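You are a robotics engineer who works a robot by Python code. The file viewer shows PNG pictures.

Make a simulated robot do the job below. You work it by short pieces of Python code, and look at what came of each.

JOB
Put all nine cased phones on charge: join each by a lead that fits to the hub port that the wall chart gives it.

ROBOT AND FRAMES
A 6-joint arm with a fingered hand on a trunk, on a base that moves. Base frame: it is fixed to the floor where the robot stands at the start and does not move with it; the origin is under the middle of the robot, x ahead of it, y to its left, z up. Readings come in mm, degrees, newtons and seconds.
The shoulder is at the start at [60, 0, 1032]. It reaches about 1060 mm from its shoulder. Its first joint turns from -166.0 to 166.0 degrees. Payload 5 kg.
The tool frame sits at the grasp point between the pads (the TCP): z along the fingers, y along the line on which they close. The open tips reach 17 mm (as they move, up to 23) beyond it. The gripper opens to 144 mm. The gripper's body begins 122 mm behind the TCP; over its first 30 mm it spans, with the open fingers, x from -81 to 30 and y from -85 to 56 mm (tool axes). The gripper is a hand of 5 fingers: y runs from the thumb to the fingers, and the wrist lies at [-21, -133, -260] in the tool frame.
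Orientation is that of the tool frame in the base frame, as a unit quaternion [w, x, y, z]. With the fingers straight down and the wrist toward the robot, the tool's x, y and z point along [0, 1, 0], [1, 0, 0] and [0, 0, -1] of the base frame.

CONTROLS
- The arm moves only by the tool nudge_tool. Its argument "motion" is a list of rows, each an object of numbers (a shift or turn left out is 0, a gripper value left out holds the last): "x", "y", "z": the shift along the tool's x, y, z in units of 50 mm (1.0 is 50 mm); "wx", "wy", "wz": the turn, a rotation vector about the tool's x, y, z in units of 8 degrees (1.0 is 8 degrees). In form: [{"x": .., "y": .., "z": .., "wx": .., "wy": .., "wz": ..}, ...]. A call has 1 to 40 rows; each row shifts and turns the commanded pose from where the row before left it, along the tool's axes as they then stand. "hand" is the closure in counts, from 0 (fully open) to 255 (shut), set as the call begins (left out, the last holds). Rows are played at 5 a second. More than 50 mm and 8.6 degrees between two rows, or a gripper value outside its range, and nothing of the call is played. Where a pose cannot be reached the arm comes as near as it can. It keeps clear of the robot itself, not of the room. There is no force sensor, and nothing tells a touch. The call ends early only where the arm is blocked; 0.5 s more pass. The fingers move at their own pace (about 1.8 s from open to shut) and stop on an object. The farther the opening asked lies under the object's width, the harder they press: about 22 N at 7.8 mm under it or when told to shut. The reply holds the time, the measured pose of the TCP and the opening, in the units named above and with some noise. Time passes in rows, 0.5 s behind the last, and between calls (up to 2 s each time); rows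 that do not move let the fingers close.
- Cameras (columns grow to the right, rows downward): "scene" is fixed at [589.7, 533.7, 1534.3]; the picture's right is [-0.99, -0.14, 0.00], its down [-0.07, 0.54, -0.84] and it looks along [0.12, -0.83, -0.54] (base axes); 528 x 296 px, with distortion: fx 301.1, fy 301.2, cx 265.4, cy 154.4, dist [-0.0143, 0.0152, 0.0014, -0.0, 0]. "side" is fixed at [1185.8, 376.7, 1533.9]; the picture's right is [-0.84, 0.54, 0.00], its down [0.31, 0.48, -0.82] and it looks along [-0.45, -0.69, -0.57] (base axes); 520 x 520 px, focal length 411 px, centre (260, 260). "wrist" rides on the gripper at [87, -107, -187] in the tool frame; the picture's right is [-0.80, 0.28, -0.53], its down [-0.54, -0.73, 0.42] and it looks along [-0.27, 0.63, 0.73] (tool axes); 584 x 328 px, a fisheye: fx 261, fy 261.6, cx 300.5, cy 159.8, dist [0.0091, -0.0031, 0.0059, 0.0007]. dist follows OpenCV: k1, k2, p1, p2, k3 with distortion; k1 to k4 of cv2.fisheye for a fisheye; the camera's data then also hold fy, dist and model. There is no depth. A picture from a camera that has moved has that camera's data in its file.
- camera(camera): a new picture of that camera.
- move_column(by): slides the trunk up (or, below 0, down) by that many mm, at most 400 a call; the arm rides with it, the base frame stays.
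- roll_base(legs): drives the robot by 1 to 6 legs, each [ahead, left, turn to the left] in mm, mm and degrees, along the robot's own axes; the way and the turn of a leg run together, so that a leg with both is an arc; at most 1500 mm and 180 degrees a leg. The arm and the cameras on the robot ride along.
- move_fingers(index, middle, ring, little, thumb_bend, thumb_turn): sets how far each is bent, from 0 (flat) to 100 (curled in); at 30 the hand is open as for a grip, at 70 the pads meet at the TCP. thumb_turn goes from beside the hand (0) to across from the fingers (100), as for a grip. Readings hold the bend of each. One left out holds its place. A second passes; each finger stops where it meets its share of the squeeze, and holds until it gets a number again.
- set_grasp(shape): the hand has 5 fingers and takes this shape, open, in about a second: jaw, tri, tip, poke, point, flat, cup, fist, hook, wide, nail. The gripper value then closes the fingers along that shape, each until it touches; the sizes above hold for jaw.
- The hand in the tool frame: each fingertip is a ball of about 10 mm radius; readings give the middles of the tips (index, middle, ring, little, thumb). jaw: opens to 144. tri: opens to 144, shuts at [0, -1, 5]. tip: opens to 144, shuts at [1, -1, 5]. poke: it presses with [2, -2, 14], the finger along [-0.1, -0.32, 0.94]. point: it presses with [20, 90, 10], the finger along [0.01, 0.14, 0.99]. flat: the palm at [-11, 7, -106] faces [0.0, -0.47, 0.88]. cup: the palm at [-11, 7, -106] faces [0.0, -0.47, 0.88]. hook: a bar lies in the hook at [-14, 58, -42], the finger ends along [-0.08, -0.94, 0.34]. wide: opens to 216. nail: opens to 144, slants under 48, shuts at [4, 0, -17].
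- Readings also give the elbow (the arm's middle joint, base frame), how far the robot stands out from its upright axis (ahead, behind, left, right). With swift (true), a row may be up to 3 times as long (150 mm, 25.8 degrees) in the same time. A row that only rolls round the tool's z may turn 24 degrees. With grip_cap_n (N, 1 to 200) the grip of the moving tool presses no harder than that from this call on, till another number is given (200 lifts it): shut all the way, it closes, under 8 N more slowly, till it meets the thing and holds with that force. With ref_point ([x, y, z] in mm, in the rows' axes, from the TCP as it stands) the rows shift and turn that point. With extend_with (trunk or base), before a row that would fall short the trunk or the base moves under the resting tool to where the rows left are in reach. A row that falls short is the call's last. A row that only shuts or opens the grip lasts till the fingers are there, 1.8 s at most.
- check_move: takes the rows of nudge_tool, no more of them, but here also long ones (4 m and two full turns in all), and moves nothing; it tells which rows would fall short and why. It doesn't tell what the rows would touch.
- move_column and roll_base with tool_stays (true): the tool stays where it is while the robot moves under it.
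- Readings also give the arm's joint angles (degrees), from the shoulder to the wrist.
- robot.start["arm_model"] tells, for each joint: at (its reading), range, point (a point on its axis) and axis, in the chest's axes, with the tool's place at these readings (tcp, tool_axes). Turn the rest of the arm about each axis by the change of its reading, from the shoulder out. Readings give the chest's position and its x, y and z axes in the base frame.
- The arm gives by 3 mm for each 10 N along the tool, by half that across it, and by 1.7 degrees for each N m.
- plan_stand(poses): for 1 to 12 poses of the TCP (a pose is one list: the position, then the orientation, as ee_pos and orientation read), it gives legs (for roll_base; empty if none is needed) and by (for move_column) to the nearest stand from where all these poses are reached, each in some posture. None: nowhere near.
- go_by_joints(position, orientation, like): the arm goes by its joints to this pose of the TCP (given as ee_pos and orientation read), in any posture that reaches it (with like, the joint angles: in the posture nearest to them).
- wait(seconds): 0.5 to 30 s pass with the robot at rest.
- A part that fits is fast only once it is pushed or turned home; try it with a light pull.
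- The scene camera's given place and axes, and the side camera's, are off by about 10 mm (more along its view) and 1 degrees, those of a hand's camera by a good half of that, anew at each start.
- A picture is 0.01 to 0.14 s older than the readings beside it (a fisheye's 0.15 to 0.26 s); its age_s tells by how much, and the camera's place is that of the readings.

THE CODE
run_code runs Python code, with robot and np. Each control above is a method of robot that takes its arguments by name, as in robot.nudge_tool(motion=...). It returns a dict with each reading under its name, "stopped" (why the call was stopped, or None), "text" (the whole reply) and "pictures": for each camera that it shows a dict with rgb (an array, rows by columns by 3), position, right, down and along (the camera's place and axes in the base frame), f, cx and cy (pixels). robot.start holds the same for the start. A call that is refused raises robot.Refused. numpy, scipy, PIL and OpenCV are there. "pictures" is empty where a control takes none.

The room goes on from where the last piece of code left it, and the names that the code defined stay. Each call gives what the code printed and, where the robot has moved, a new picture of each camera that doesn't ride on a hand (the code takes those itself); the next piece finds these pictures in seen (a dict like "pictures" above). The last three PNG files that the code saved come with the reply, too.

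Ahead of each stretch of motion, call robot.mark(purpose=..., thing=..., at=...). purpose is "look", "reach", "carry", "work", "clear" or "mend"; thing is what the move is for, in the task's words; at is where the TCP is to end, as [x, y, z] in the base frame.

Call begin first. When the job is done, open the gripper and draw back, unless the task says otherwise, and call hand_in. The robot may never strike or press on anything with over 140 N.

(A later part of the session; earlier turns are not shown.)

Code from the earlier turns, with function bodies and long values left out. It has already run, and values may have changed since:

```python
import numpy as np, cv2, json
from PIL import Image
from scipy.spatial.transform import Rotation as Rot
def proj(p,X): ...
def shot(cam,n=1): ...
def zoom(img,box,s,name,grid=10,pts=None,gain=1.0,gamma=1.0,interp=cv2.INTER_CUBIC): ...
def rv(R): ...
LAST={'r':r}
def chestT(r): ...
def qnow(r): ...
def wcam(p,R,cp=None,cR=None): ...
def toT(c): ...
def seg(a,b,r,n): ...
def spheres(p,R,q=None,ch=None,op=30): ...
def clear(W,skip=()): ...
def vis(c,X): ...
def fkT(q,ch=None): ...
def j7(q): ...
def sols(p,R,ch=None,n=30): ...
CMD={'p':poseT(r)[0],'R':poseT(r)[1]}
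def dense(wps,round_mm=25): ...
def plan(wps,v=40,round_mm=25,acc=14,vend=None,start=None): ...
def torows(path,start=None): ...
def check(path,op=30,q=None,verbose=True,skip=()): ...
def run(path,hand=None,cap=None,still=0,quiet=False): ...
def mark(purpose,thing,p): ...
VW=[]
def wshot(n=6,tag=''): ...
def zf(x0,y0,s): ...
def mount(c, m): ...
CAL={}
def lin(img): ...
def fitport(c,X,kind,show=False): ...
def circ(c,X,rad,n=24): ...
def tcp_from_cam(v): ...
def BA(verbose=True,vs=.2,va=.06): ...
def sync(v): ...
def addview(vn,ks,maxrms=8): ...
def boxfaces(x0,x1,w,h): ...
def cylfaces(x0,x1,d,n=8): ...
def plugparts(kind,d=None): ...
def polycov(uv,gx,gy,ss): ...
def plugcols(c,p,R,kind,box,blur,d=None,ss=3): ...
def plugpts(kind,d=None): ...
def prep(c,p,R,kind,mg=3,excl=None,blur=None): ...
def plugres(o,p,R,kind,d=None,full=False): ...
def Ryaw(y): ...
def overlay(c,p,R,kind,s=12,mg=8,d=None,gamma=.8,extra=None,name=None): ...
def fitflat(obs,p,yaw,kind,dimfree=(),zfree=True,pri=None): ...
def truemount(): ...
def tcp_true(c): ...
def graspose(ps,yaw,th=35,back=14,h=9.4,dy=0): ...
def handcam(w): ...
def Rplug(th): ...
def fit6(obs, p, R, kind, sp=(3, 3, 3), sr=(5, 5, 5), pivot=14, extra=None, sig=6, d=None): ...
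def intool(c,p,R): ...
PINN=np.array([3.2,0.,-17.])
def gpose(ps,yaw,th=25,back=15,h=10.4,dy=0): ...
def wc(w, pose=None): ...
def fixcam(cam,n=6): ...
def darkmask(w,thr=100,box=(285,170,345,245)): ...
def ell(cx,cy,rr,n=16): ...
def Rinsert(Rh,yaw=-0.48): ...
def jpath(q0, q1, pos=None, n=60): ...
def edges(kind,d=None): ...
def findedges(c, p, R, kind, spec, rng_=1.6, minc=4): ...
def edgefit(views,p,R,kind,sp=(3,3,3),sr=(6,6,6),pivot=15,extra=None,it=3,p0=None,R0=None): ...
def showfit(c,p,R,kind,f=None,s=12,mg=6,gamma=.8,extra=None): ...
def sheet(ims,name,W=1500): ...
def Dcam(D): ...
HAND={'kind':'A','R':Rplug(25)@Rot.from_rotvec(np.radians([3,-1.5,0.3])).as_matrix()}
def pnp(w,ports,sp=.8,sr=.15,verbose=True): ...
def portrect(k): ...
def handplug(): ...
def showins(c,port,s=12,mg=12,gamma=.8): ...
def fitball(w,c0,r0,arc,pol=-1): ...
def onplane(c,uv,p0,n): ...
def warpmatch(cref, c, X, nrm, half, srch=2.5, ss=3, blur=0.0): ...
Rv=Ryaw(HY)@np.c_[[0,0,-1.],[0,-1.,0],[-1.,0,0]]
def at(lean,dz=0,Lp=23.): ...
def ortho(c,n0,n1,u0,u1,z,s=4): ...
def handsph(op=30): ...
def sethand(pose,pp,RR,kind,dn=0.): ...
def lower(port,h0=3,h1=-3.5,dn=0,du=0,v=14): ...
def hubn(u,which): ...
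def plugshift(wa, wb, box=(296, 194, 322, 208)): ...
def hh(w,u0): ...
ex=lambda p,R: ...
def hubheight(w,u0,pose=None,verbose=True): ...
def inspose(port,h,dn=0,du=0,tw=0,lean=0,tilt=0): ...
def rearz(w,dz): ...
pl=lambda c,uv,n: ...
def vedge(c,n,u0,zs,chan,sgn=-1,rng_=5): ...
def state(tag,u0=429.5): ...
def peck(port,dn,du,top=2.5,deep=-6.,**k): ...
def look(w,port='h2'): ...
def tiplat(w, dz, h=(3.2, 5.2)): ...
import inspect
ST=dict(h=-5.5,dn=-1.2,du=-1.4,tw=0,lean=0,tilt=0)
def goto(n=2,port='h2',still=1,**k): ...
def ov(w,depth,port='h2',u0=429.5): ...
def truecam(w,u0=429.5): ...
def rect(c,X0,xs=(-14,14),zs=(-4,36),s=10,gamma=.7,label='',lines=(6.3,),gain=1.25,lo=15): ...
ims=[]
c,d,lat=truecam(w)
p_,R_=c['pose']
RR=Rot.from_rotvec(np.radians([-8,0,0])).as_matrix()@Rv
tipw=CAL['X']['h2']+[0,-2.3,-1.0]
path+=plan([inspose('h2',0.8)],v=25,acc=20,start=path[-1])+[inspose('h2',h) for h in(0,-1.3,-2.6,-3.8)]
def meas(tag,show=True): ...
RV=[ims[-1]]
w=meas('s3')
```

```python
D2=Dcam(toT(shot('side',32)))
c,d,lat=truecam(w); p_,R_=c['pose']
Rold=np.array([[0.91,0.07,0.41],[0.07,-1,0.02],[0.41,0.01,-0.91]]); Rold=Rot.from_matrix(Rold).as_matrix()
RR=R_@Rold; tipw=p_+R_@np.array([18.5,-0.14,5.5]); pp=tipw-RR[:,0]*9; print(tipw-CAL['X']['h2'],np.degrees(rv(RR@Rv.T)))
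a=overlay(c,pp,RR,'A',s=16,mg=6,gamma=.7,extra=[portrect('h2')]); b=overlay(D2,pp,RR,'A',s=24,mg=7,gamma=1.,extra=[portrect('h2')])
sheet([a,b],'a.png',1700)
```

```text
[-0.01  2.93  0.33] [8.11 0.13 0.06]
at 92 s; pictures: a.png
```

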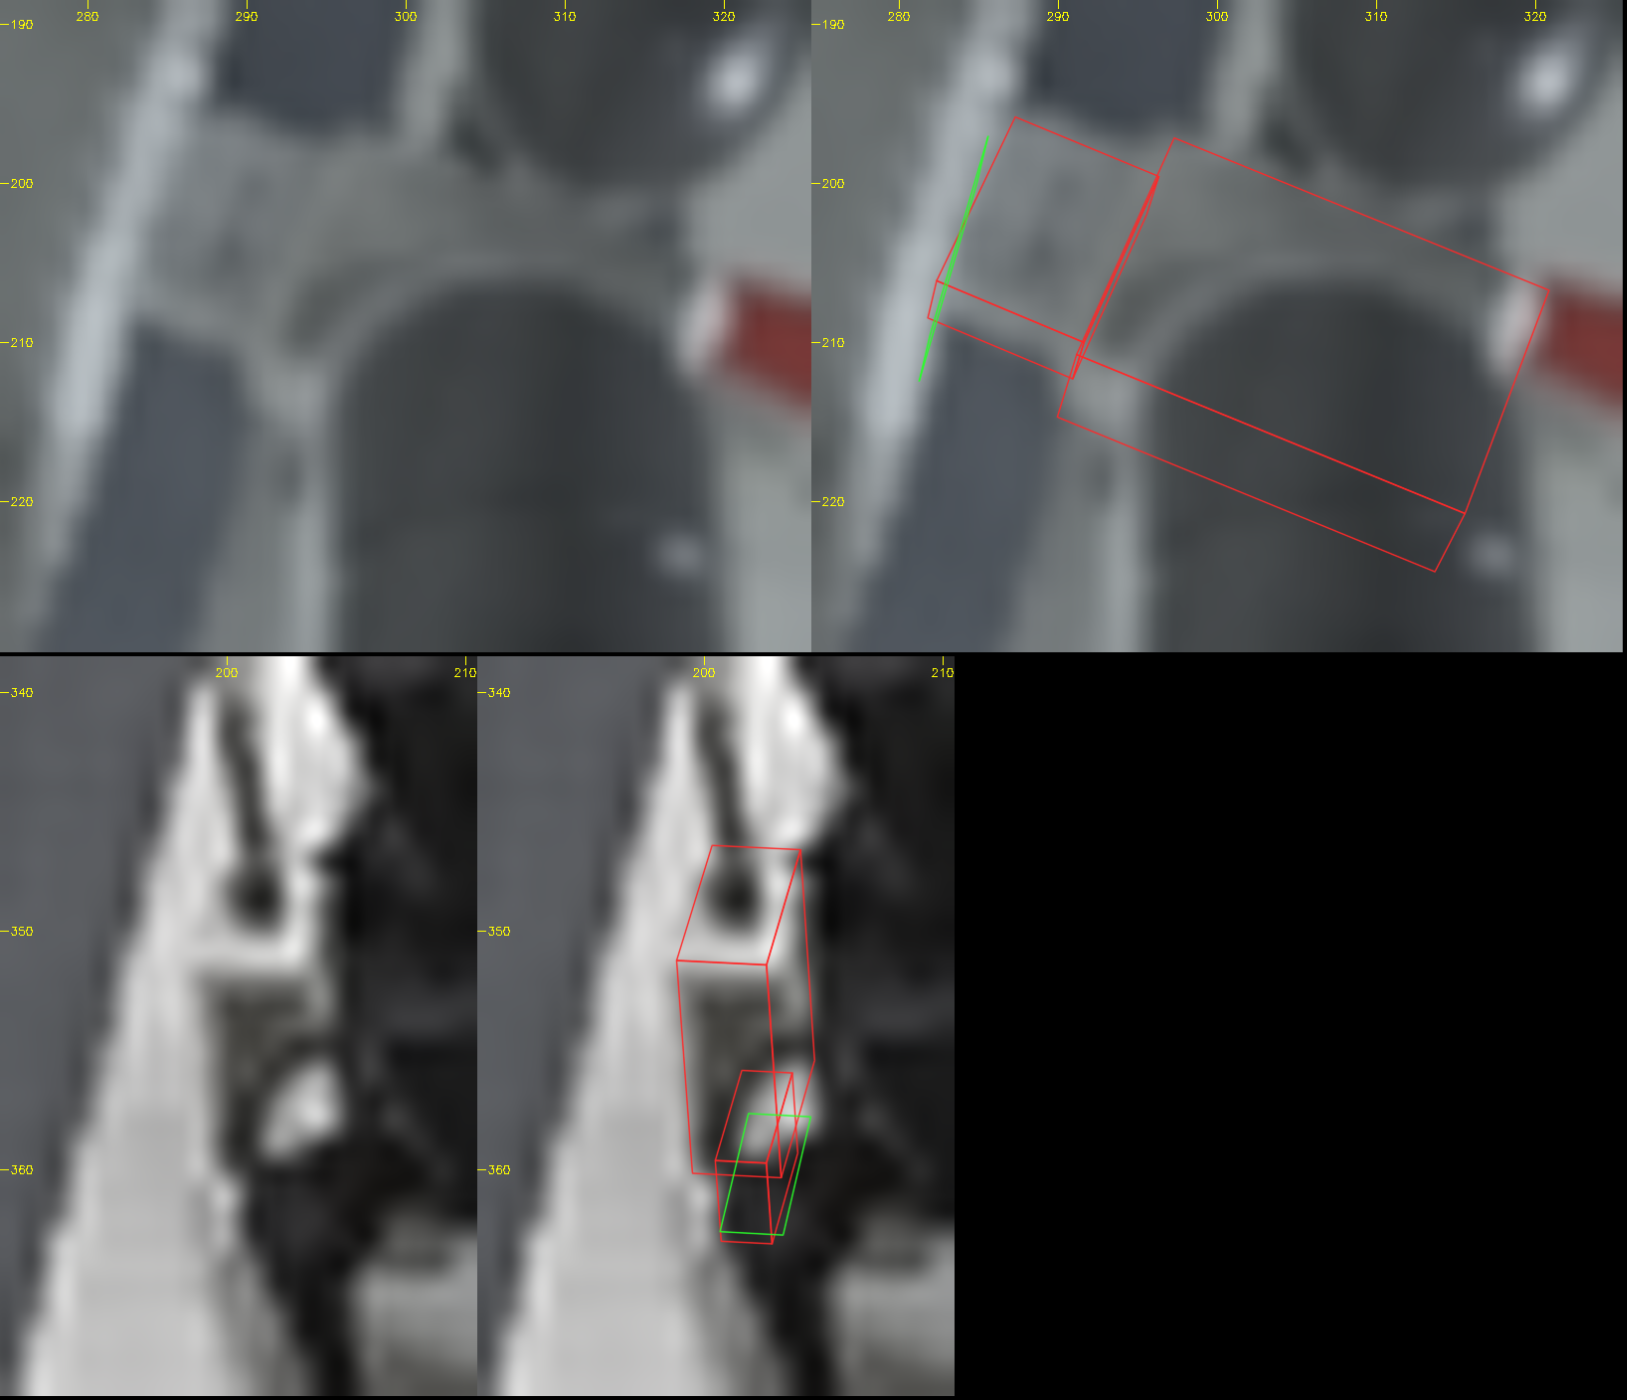

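```python
out=[]
for i,v in enumerate(VW[:27]):
    c=wc(v); row=[]
    for k in ['h%d'%j for j in range(1,10)]:
        X=CAL['X'][k]; d=X-c['position']; L=np.linalg.norm(d); uv=proj(c,X[None])[0]
        if 5<uv[0]<579 and 5<uv[1]<323 and d@c['along']>0:
            a=np.linalg.norm(proj(c,(X+[2.8,0,0])[None])[0]-proj(c,(X-[2.8,0,0])[None])[0]); 
            if a>4.0: row.append((k,round(a,1),uv.round().astype(int).tolist()))
    if row: print(i,v['tag'],row)
```

```text
0 pre0 [('h1', np.float64(4.4), [177, 138]), ('h2', np.float64(4.5), [184, 102]), ('h3', np.float64(4.5), [193, 65]), ('h4', np.float64(4.5), [203, 29])]
1 sv0 [('h1', np.float64(4.6), [248, 164]), ('h2', np.float64(4.6), [257, 124]), ('h3', np.float64(4.7), [268, 83]), ('h4', np.float64(4.7), [279, 43]), ('h5', np.float64(4.6), [290, 6])]
2 sv1 [('h1', np.float64(4.5), [184, 313]), ('h2', np.float64(4.6), [194, 281]), ('h3', np.float64(4.7), [205, 245]), ('h4', np.float64(4.8), [219, 206]), ('h5', np.float64(4.7), [234, 165]), ('h6', np.float64(4.7), [250, 126]), ('h7', np.float64(4.5), [266, 89]), ('h8', np.float64(4.4), [281, 56]), ('h9', np.float64(4.2), [295, 27])]
3 sv2 [('h4', np.float64(4.1), [242, 311]), ('h5', np.float64(4.3), [245, 280]), ('h6', np.float64(4.4), [249, 245]), ('h7', np.float64(4.5), [254, 207]), ('h8', np.float64(4.5), [260, 167]), ('h9', np.float64(4.5), [266, 126])]
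4 A2high [('h9', np.float64(4.5), [193, 289])]
5 A2hover [('h8', np.float64(5.6), [176, 318]), ('h9', np.float64(5.3), [170, 272])]
6 A2down [('h8', np.float64(6.1), [157, 317]), ('h9', np.float64(5.6), [151, 266])]
7 A2shut [('h8', np.float64(6.0), [157, 317]), ('h9', np.float64(5.6), [150, 267])]
8 spread [('h8', np.float64(6.1), [161, 307]), ('h9', np.float64(5.7), [155, 257])]
9 A2hoverN [('h8', np.float64(7.2), [154, 320]), ('h9', np.float64(6.7), [145, 261])]
10 A2downN [('h8', np.float64(7.6), [149, 317]), ('h9', np.float64(7.0), [140, 255])]
11 A2shutN [('h8', np.float64(7.6), [149, 317]), ('h9', np.float64(7.0), [140, 255])]
12 A2lift [('h8', np.float64(6.6), [166, 322]), ('h9', np.float64(6.2), [156, 269])]
13 A2lift2 [('h9', np.float64(5.9), [161, 274])]
25 hook [('h1', np.float64(4.0), [314, 152])]
at 92 s; pictures: none, as the robot has not moved
```

```python
ims=[]
for i,k in [(10,'h8'),(10,'h9'),(11,'h9'),(9,'h9'),(6,'h9'),(2,'h4'),(2,'h5'),(1,'h2')]:
    v=VW[i]; c=wc(v); uv=proj(c,CAL['X'][k][None])[0].round().astype(int)
    ims.append(zoom(v['avg'],(uv[0]-12,uv[1]-14,uv[0]+12,uv[1]+14),16,None,gamma=.5,grid=0))
sheet(ims,'a.png',1600)
Image.fromarray(cv2.resize(np.clip(255*(VW[9]['avg']/255)**.75,0,255).astype(np.uint8),None,fx=2.8,fy=2.8,interpolation=cv2.INTER_CUBIC)).save('b.png')
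Image.fromarray(cv2.resize(np.clip(255*(VW[15]['avg']/255)**.75,0,255).astype(np.uint8),None,fx=2.8,fy=2.8,interpolation=cv2.INTER_CUBIC)).save('c.png')
```

```text
at 92 s; pictures: a.png, b.png, c.png
```

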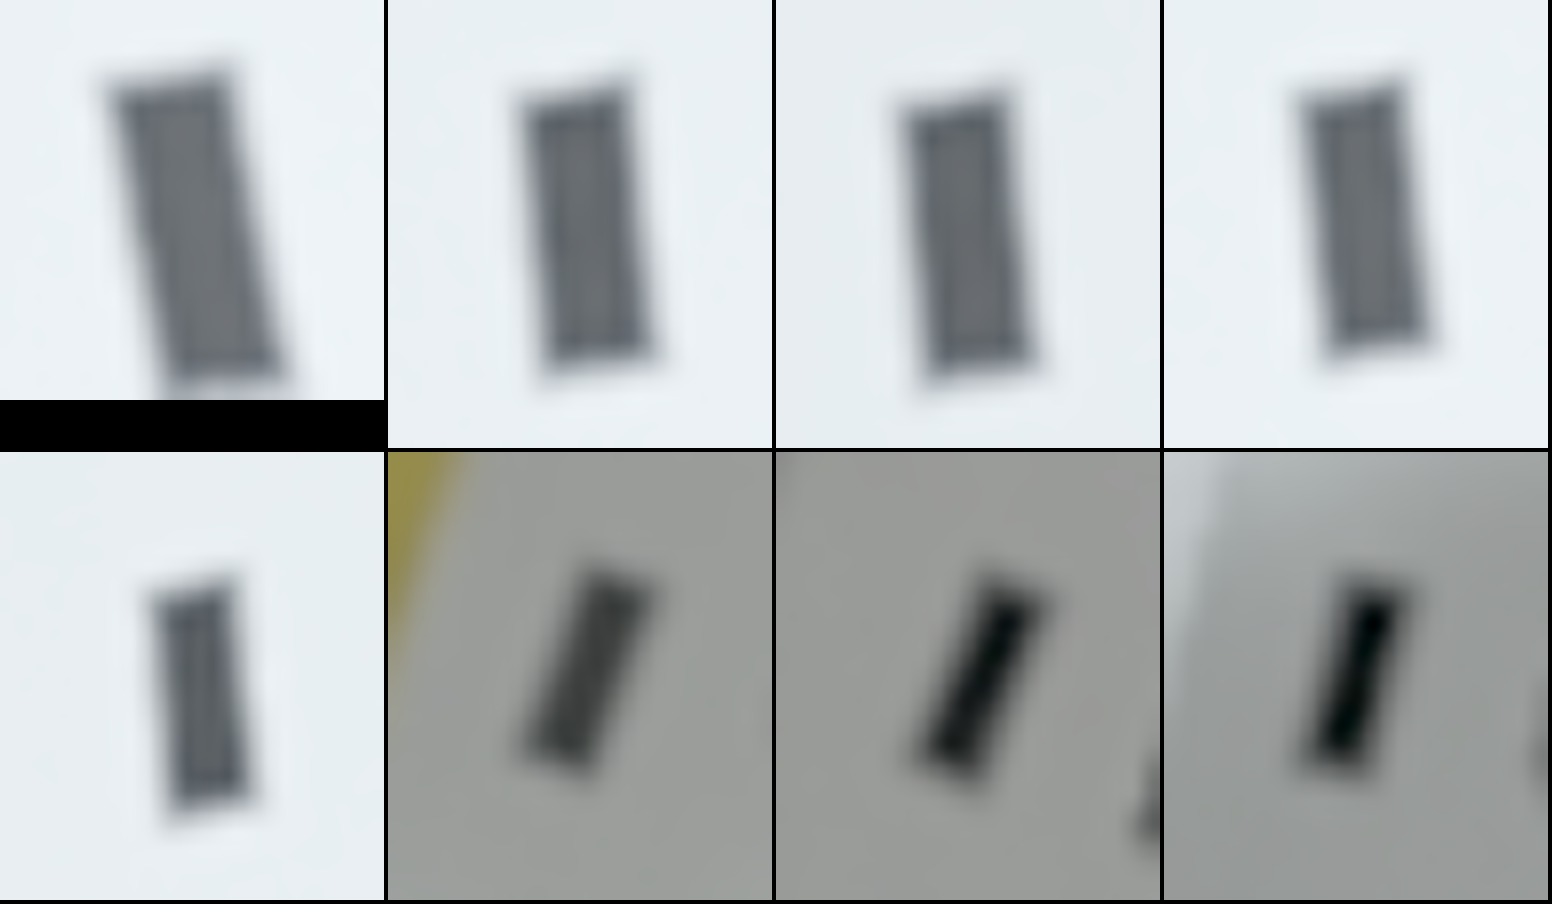

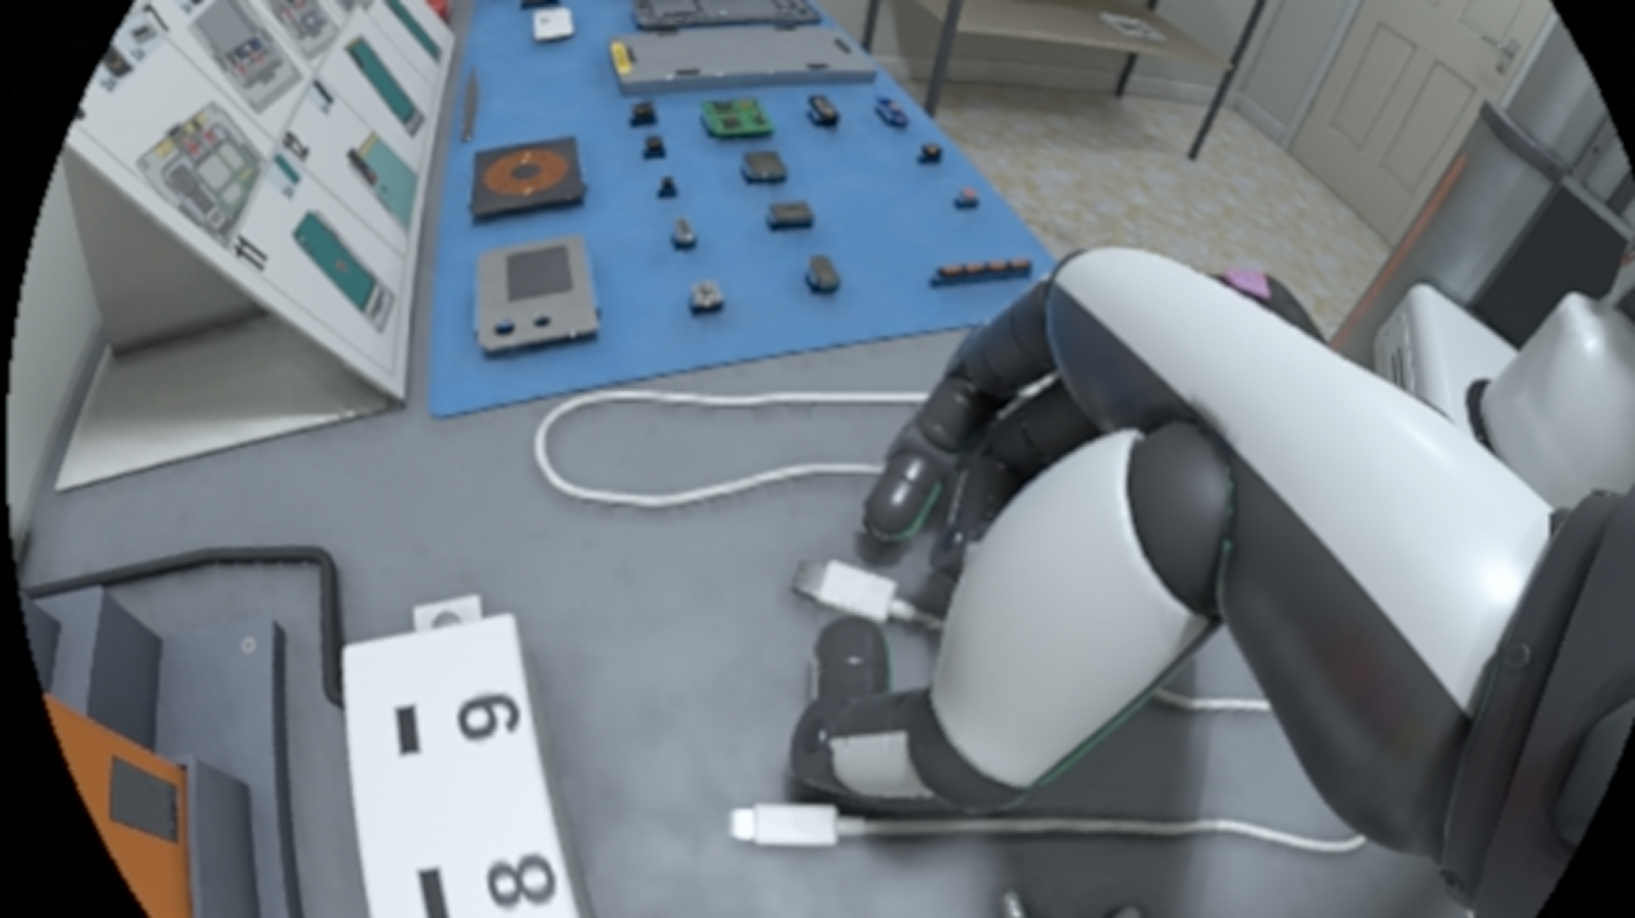

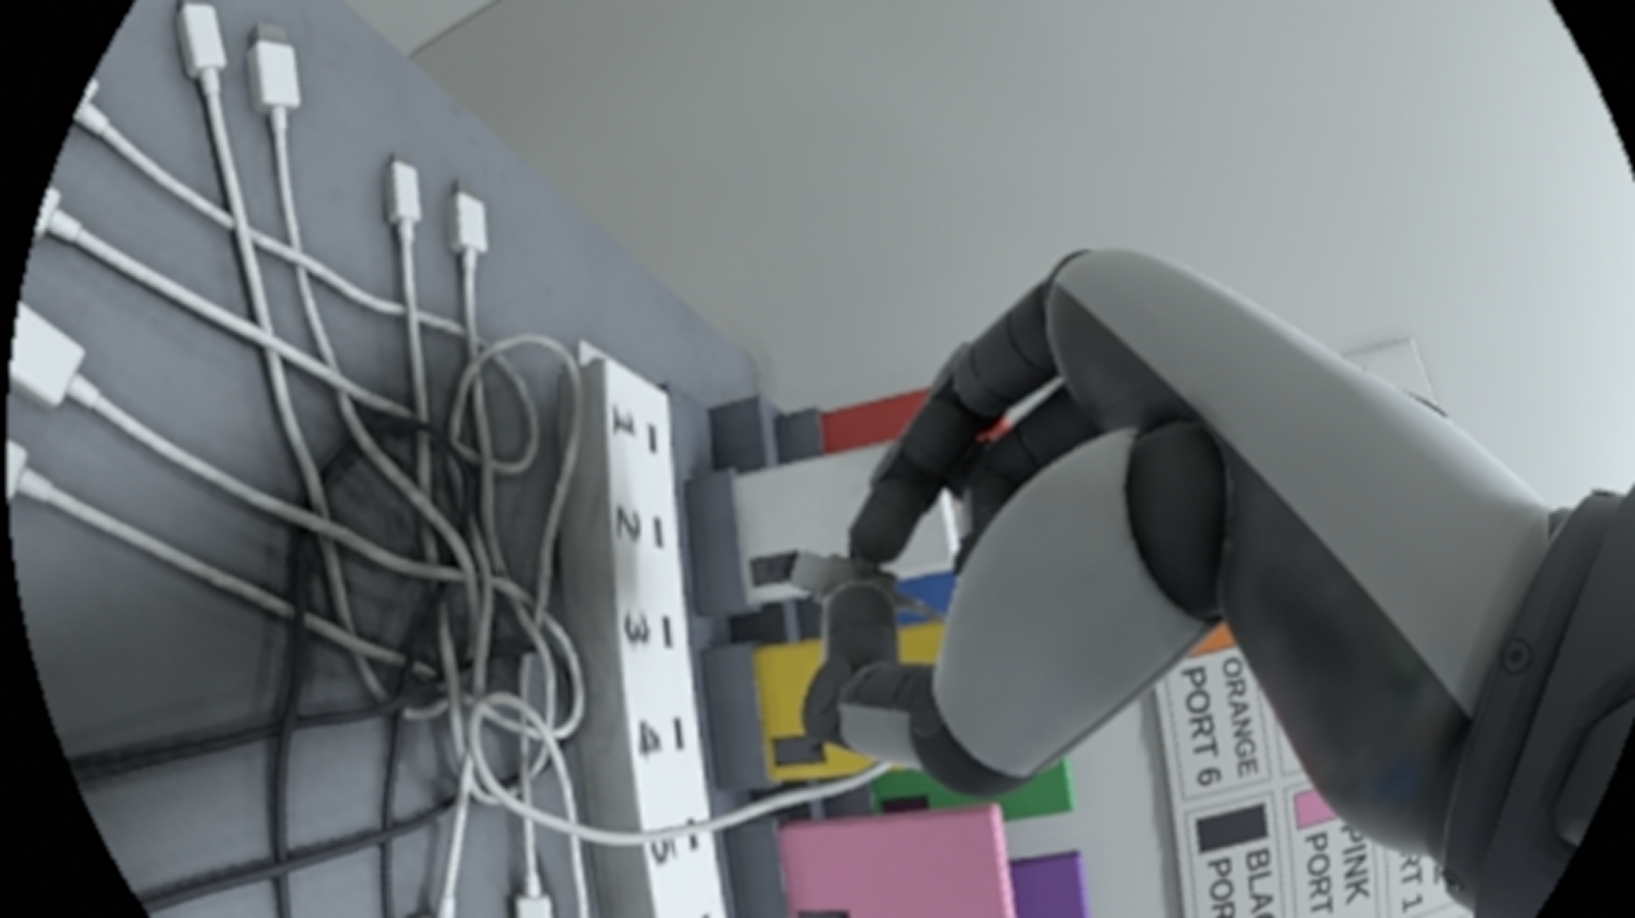

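```python
HAND['R']=Rold; HAND['tip']=np.array([18.5,-0.14,5.5])
ST.update(h=-4.5,dn=0,du=0,tw=0,lean=0,tilt=2)
path=[(CMD['p']+[0,0,5],CMD['R'])]
path+=plan([inspose('h2',0.8,tilt=2)],v=25,acc=20,start=path[-1])+[inspose('h2',h,tilt=2) for h in(0.3,-1.2,-2.8,-4.5)]
run(path,still=1); w=meas('s4')
```

```text
t 93.8 at [868.96 430.45 888.8 ] err [0.59 0.12 2.21] rot [ 0.1   0.08 -0.21] w 5.8 tips [4.4, 12.8, -15.2] [3.9, -15.5, -17.8] q [ 21.  21. 127. -22. -49. -45.] cz 1030.6
s4 {'h': -4.5, 'dn': 0, 'du': 0, 'tw': 0, 'lean': 0, 'tilt': 2} arm 3.5 F~ 14 depth [2.69 2.74 2.74] lat -0.18 w 5.8
at 94 s; pictures: scene, side, a.png
```

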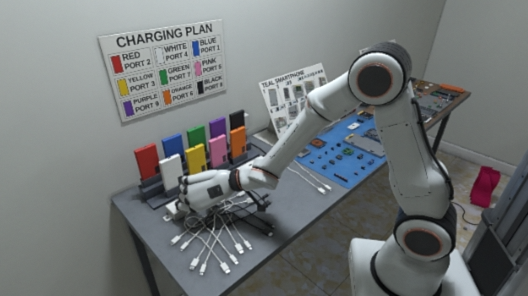

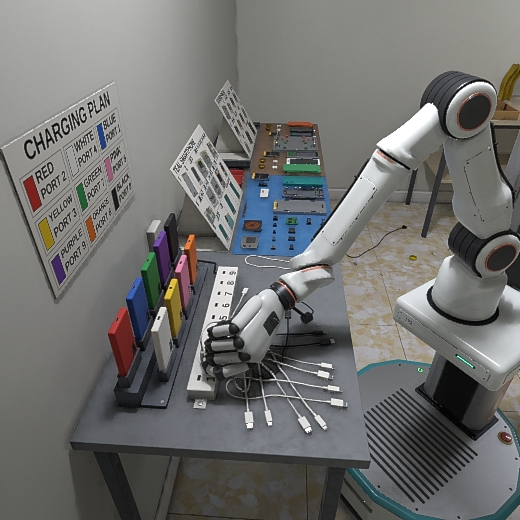

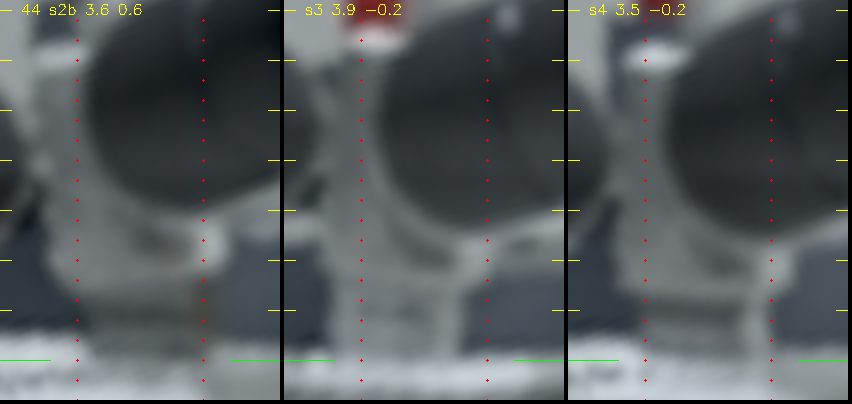

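```python
goto(3,h=-8.5,dn=0.6); print(LAST['r']['fingertips'][0],LAST['r']['fingertips'][4]); w=meas('s5')
```

```text
[4.4, 12.8, -15.2] [2.8, -15.9, -17.5]
s5 {'h': -8.5, 'dn': 0.6, 'du': 0, 'tw': 0, 'lean': 0, 'tilt': 2} arm 4.9 F~ 22 depth [5.14 4.94 4.94] lat 1.1 w 5.8
at 95 s; pictures: scene, side, a.png
```

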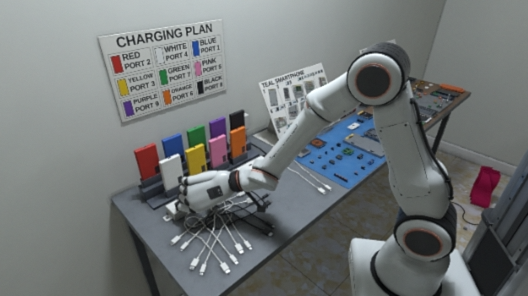

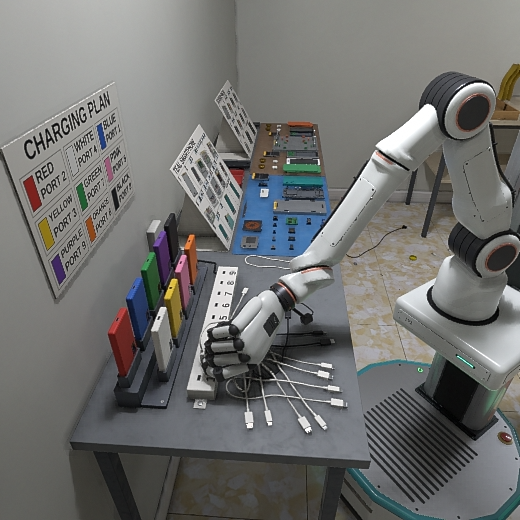

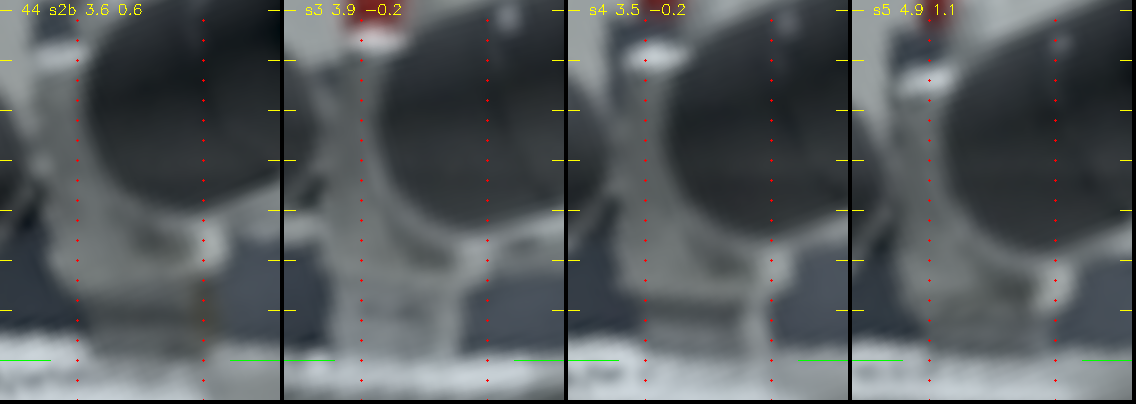

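```python
goto(4,h=-13,dn=0.6,du=-0.3,tilt=4); print(LAST['r']['fingertips'][0],LAST['r']['fingertips'][4]); w=meas('s6')
```

```text
[4.4, 12.8, -15.2] [3.7, -16.2, -17.9]
s6 {'h': -13, 'dn': 0.6, 'du': -0.3, 'tw': 0, 'lean': 0, 'tilt': 4} arm 1.1 F~ 1 depth [7.87 7.97 7.92] lat 0.7 w 5.8
at 96 s; pictures: scene, side, a.png
```

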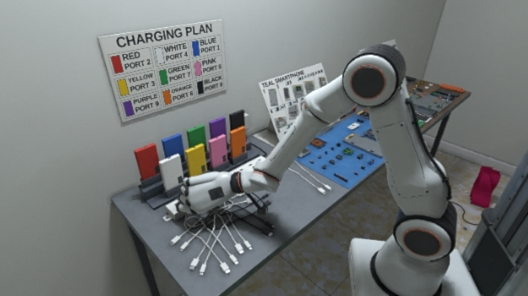

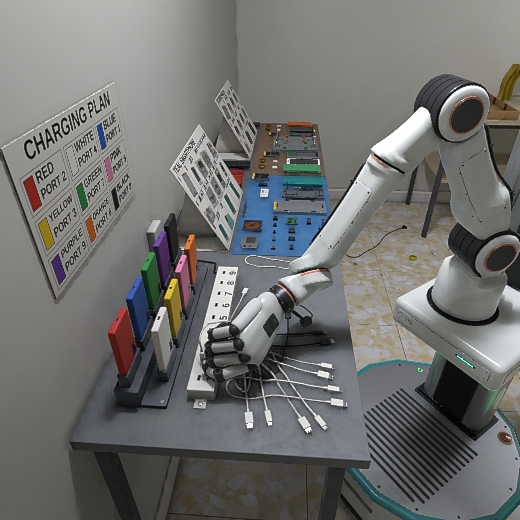

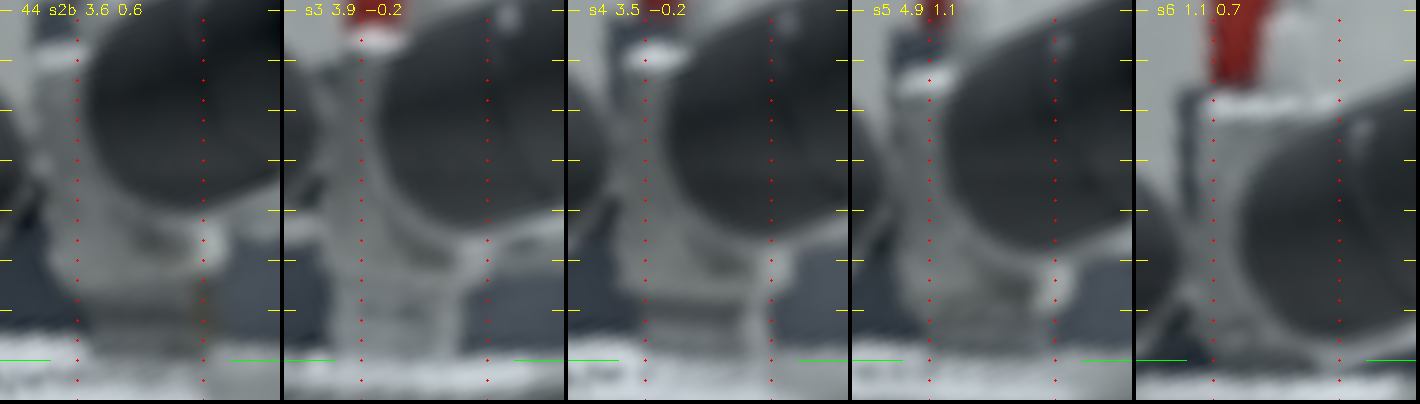

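```python
w=wshot(32,'s6b'); c,d,lat=truecam(w); D2=Dcam(toT(shot('side',32)))
pp=CAL['X']['h2']+[0,0,2.3]
a=overlay(c,pp,Rv,'A',s=16,mg=8,gamma=.7,extra=[portrect('h2')]); b=overlay(D2,pp,Rv,'A',s=24,mg=7,gamma=1.,extra=[portrect('h2')])
sheet([a,b,rect(c,CAL['X']['h2'],s=18,zs=(-4,30),gain=1.6)],'a.png',1700); print(c['position'],LAST['r']['text'])
```

```text
[658.04 311.21 873.12] t: 96.1
ee_pos: [954.2, -186.1, 880.3]
orientation: [0.515, 0.265, 0.797, -0.17]
gripper_width: 5.8
shape: nail
bend: [74.0, 100.0, 100.0, 100.0, 53.0, 100.0]
fingertips: [[4.4, 12.8, -15.2], [-11.7, -3.7, -82.7], [-36.6, -5.8, -92.9], [-52.1, -8.8, -100.7], [3.7, -16.2, -17.9]]
joint angles: [22.2, 22.9, 0.0, 127.3, -21.0, -52.4, -43.4]
elbow: [468.9, -69.3, 1345.4]
joints allow a turn about the tool's z of: [280.0, -40.0]
trunk travel left (down, up): [-441.0, 149.0]
robot x, y, heading: [250.0, -2.5, -0.2]
stands out: [724.0, 319.0, 319.0, 319.0]
chest position: [249.6, -0.1, 1030.4]
chest axes: [[1.0, -0.003, -0.0007], [0.003, 1.0, 0.0], [0.0007, 0.0, 1.0]]
at 96 s; pictures: a.png
```

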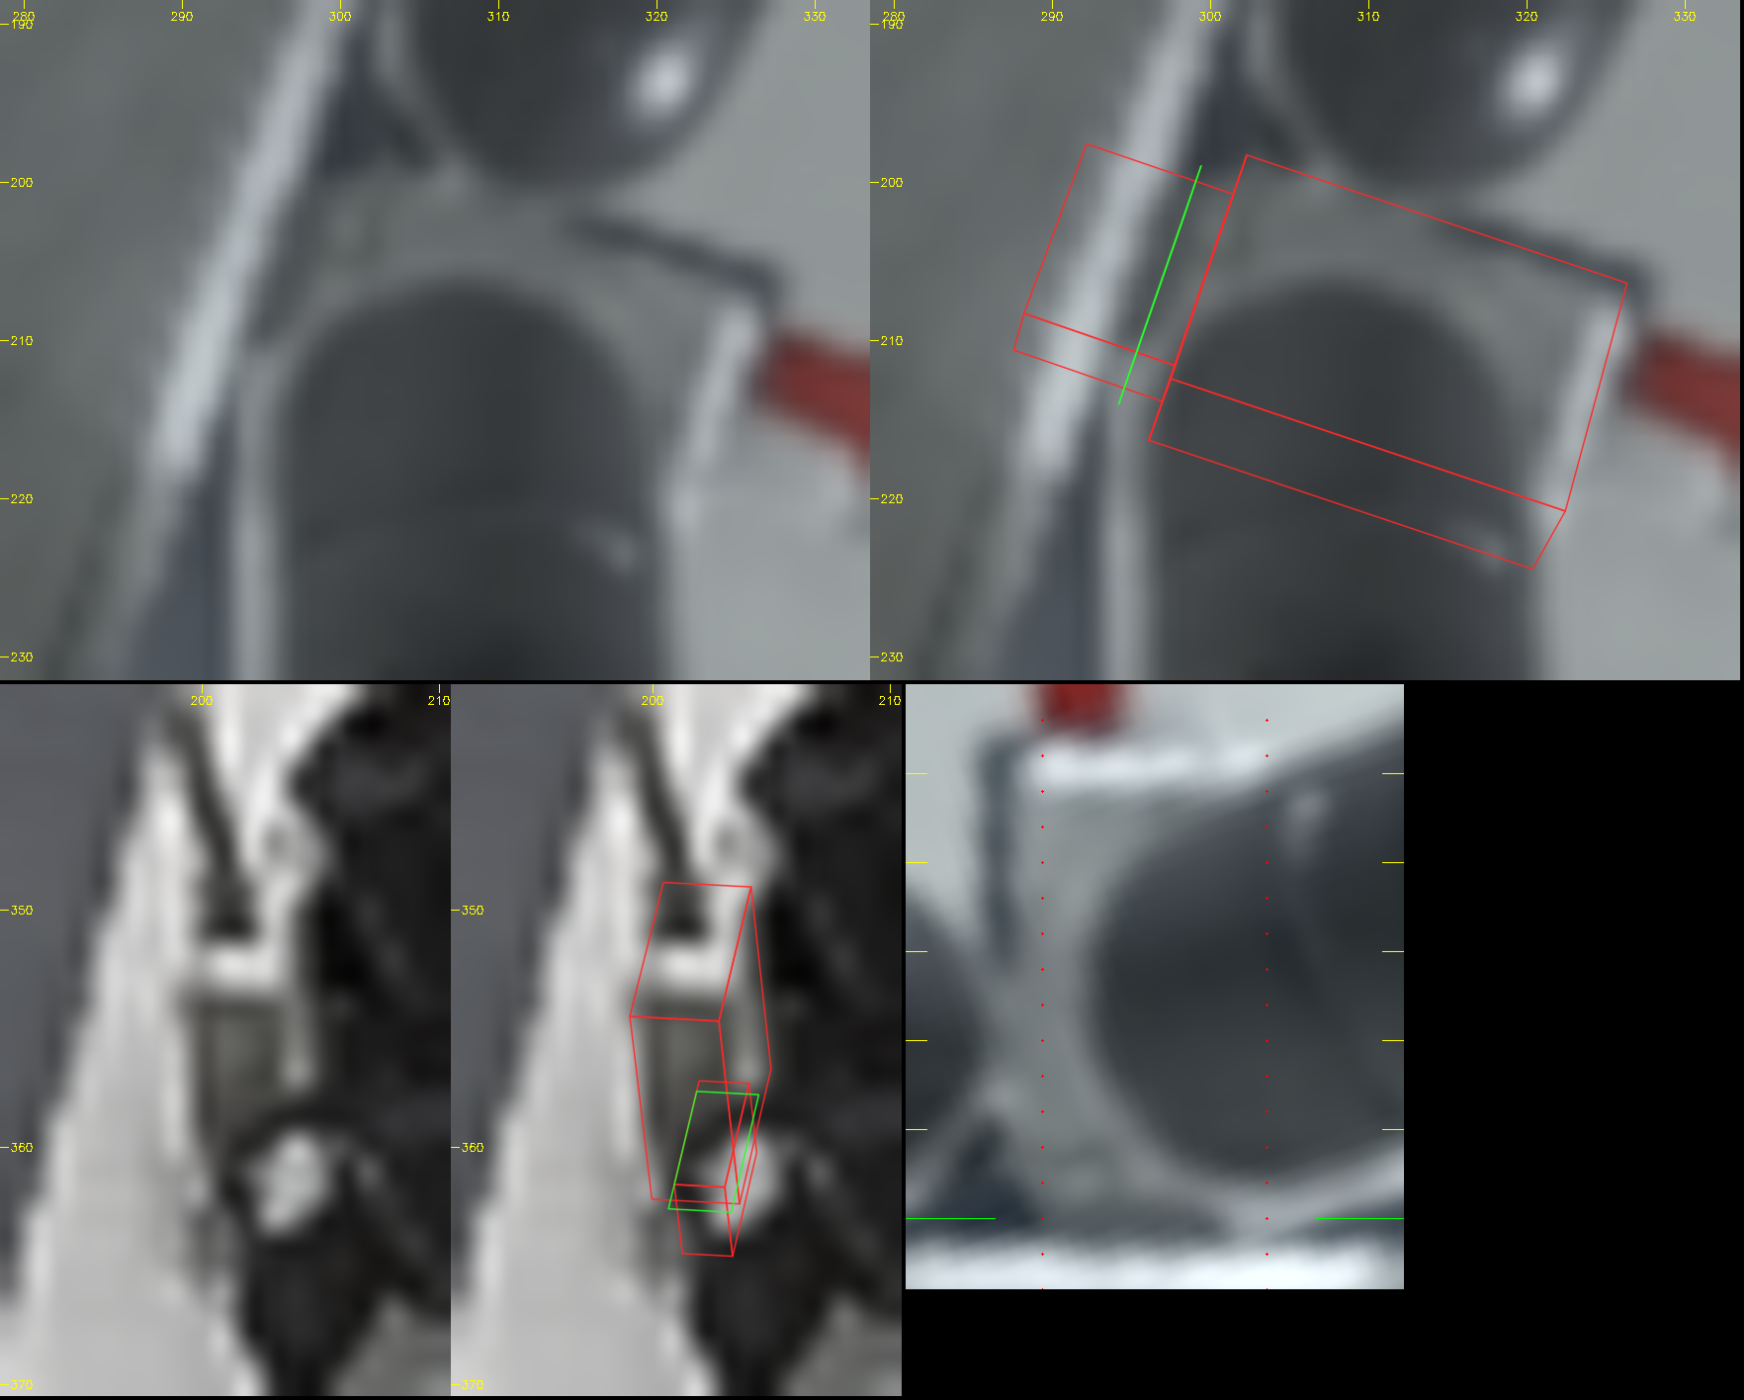

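```python
mark('work','hub plug in port 2: shift the fingers up to press it home',CMD['p']+[0,0,14])
run([],hand=207,still=2,quiet=True)
ST.update(h=1,dn=0,du=0,tilt=0)
run(plan([inspose('h2',1,0,0)],v=8,acc=6),still=0)
w=wshot(24,'s7'); c,d,lat=truecam(w); D2=Dcam(toT(shot('side',24))); print(d,lat)
pp=CAL['X']['h2']+[0,0,4]
a=overlay(c,pp,Rv,'A',s=16,mg=8,gamma=.7,extra=[portrect('h2')]); b=overlay(D2,pp,Rv,'A',s=24,mg=7,gamma=1.,extra=[portrect('h2')])
sheet([a,b,rect(c,CAL['X']['h2'],s=16,zs=(-4,36),gain=1.6)],'a.png',1700)
```

```text
t 99.3 at [869.41 430.68 890.8 ] err [ 1.05 -0.33 -1.25] rot [-0.03 -0.02 -0.46] w 28.2 tips [2.7, 24.5, -16.2] [3.1, -24.7, -18.5] q [ 21.  20. 127. -22. -46. -47.] cz 1030.5
0.9 -0.4500000000011255
at 99 s; pictures: scene, side, a.png
```

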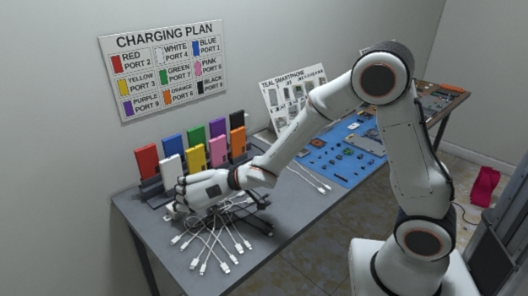

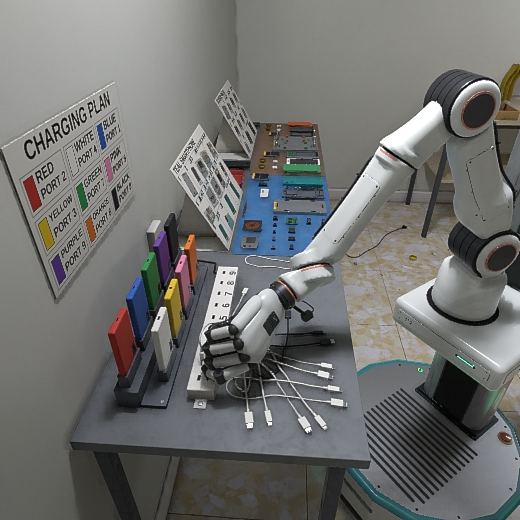

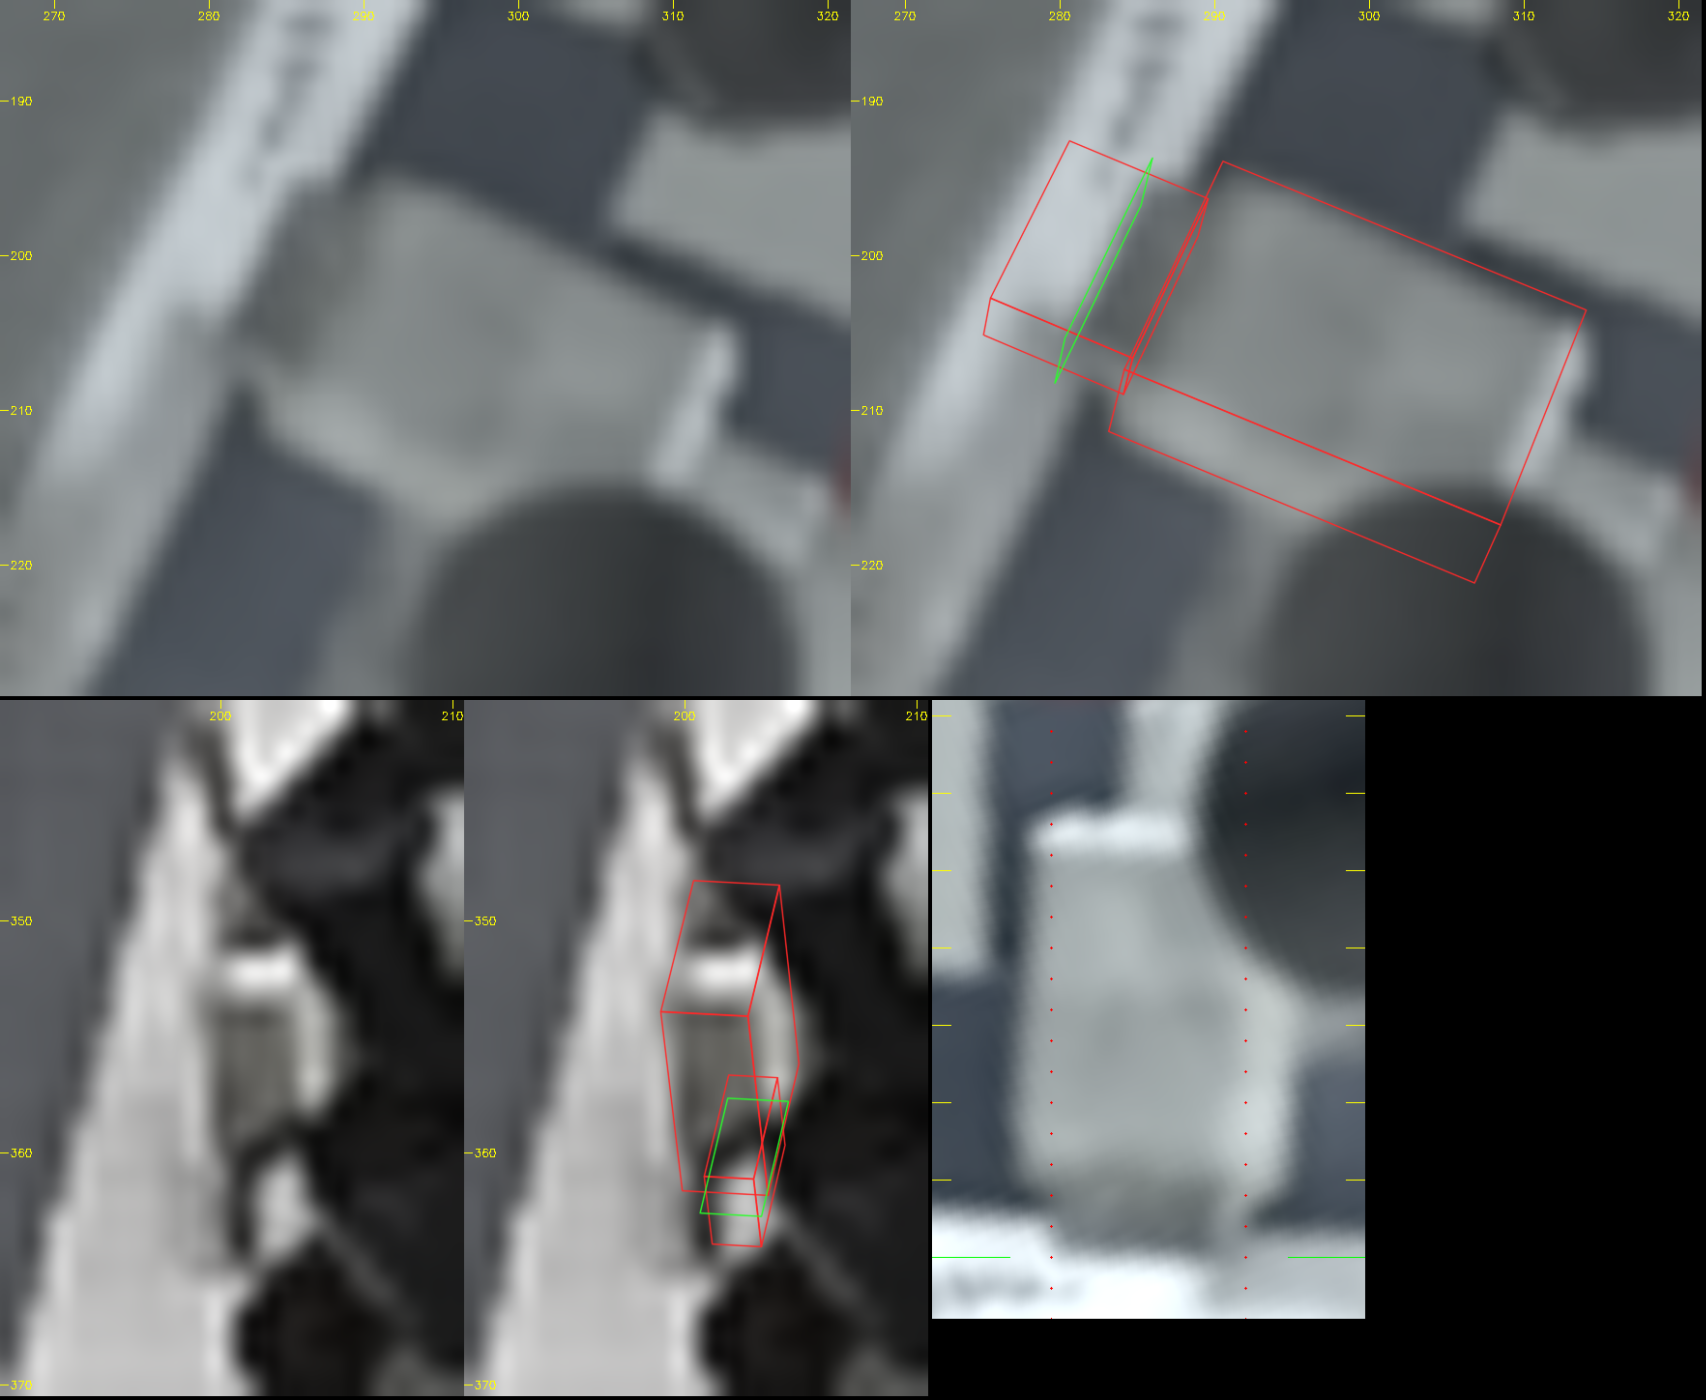

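```python
def drawballs(c,pose,ft,box,s,gamma=.7,extra=()):
    im=zoom(c['avg'],box,s,None,gamma=gamma); p_,R_=pose
    for f in ft:
        X=p_+R_@f; d=X-c['position']; d/=np.linalg.norm(d); a=np.cross(d,[0,0,1.]); a/=np.linalg.norm(a); b=np.cross(d,a); t=np.linspace(0,6.283,50)
        uv=proj(c,X+10*(np.cos(t)[:,None]*a+np.sin(t)[:,None]*b)); cv2.polylines(im,[np.round(((uv-box[:2]+.5)*s-.5)*16).astype(np.int32)],True,(255,40,40),1,cv2.LINE_AA,4)
    for f in extra: cv2.polylines(im,[np.round(((proj(c,f)-box[:2]+.5)*s-.5)*16).astype(np.int32)],True,(40,255,40),1,cv2.LINE_AA,4)
    return im
ft=np.array(LAST['r']['fingertips'])[[0,4]]
a=drawballs(D2,c['pose'],ft,np.array([188,328,232,388]),14,gamma=.5,extra=[portrect('h2')])
b=drawballs(c,c['pose'],ft,np.array([275,160,345,260]),9,gamma=.5)
v=VW[10]; c10=wc(v); e=drawballs(c10,c10['pose'],np.array(v['r']['fingertips'])[[0,4]],np.array([270,150,350,290]),7,gamma=.5)
sheet([a,b,e],'a.png',1900); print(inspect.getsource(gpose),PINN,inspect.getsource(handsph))
```

```text
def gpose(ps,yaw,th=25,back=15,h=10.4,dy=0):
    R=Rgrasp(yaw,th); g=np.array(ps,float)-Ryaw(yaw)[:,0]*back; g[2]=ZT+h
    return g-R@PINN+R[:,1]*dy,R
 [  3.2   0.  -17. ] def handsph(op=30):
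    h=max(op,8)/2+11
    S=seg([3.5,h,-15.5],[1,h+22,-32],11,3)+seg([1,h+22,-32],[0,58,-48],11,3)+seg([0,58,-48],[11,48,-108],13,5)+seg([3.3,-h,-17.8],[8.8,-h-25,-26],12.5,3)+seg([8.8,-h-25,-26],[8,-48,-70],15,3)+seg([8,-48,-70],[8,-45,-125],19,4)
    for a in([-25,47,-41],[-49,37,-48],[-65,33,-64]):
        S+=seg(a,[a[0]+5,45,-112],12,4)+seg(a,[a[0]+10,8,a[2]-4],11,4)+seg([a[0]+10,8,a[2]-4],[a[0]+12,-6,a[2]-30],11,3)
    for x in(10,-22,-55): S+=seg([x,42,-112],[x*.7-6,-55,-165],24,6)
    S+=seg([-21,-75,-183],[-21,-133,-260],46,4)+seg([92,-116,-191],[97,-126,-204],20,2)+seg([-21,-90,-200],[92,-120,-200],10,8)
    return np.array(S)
at 99 s; pictures: a.png
```

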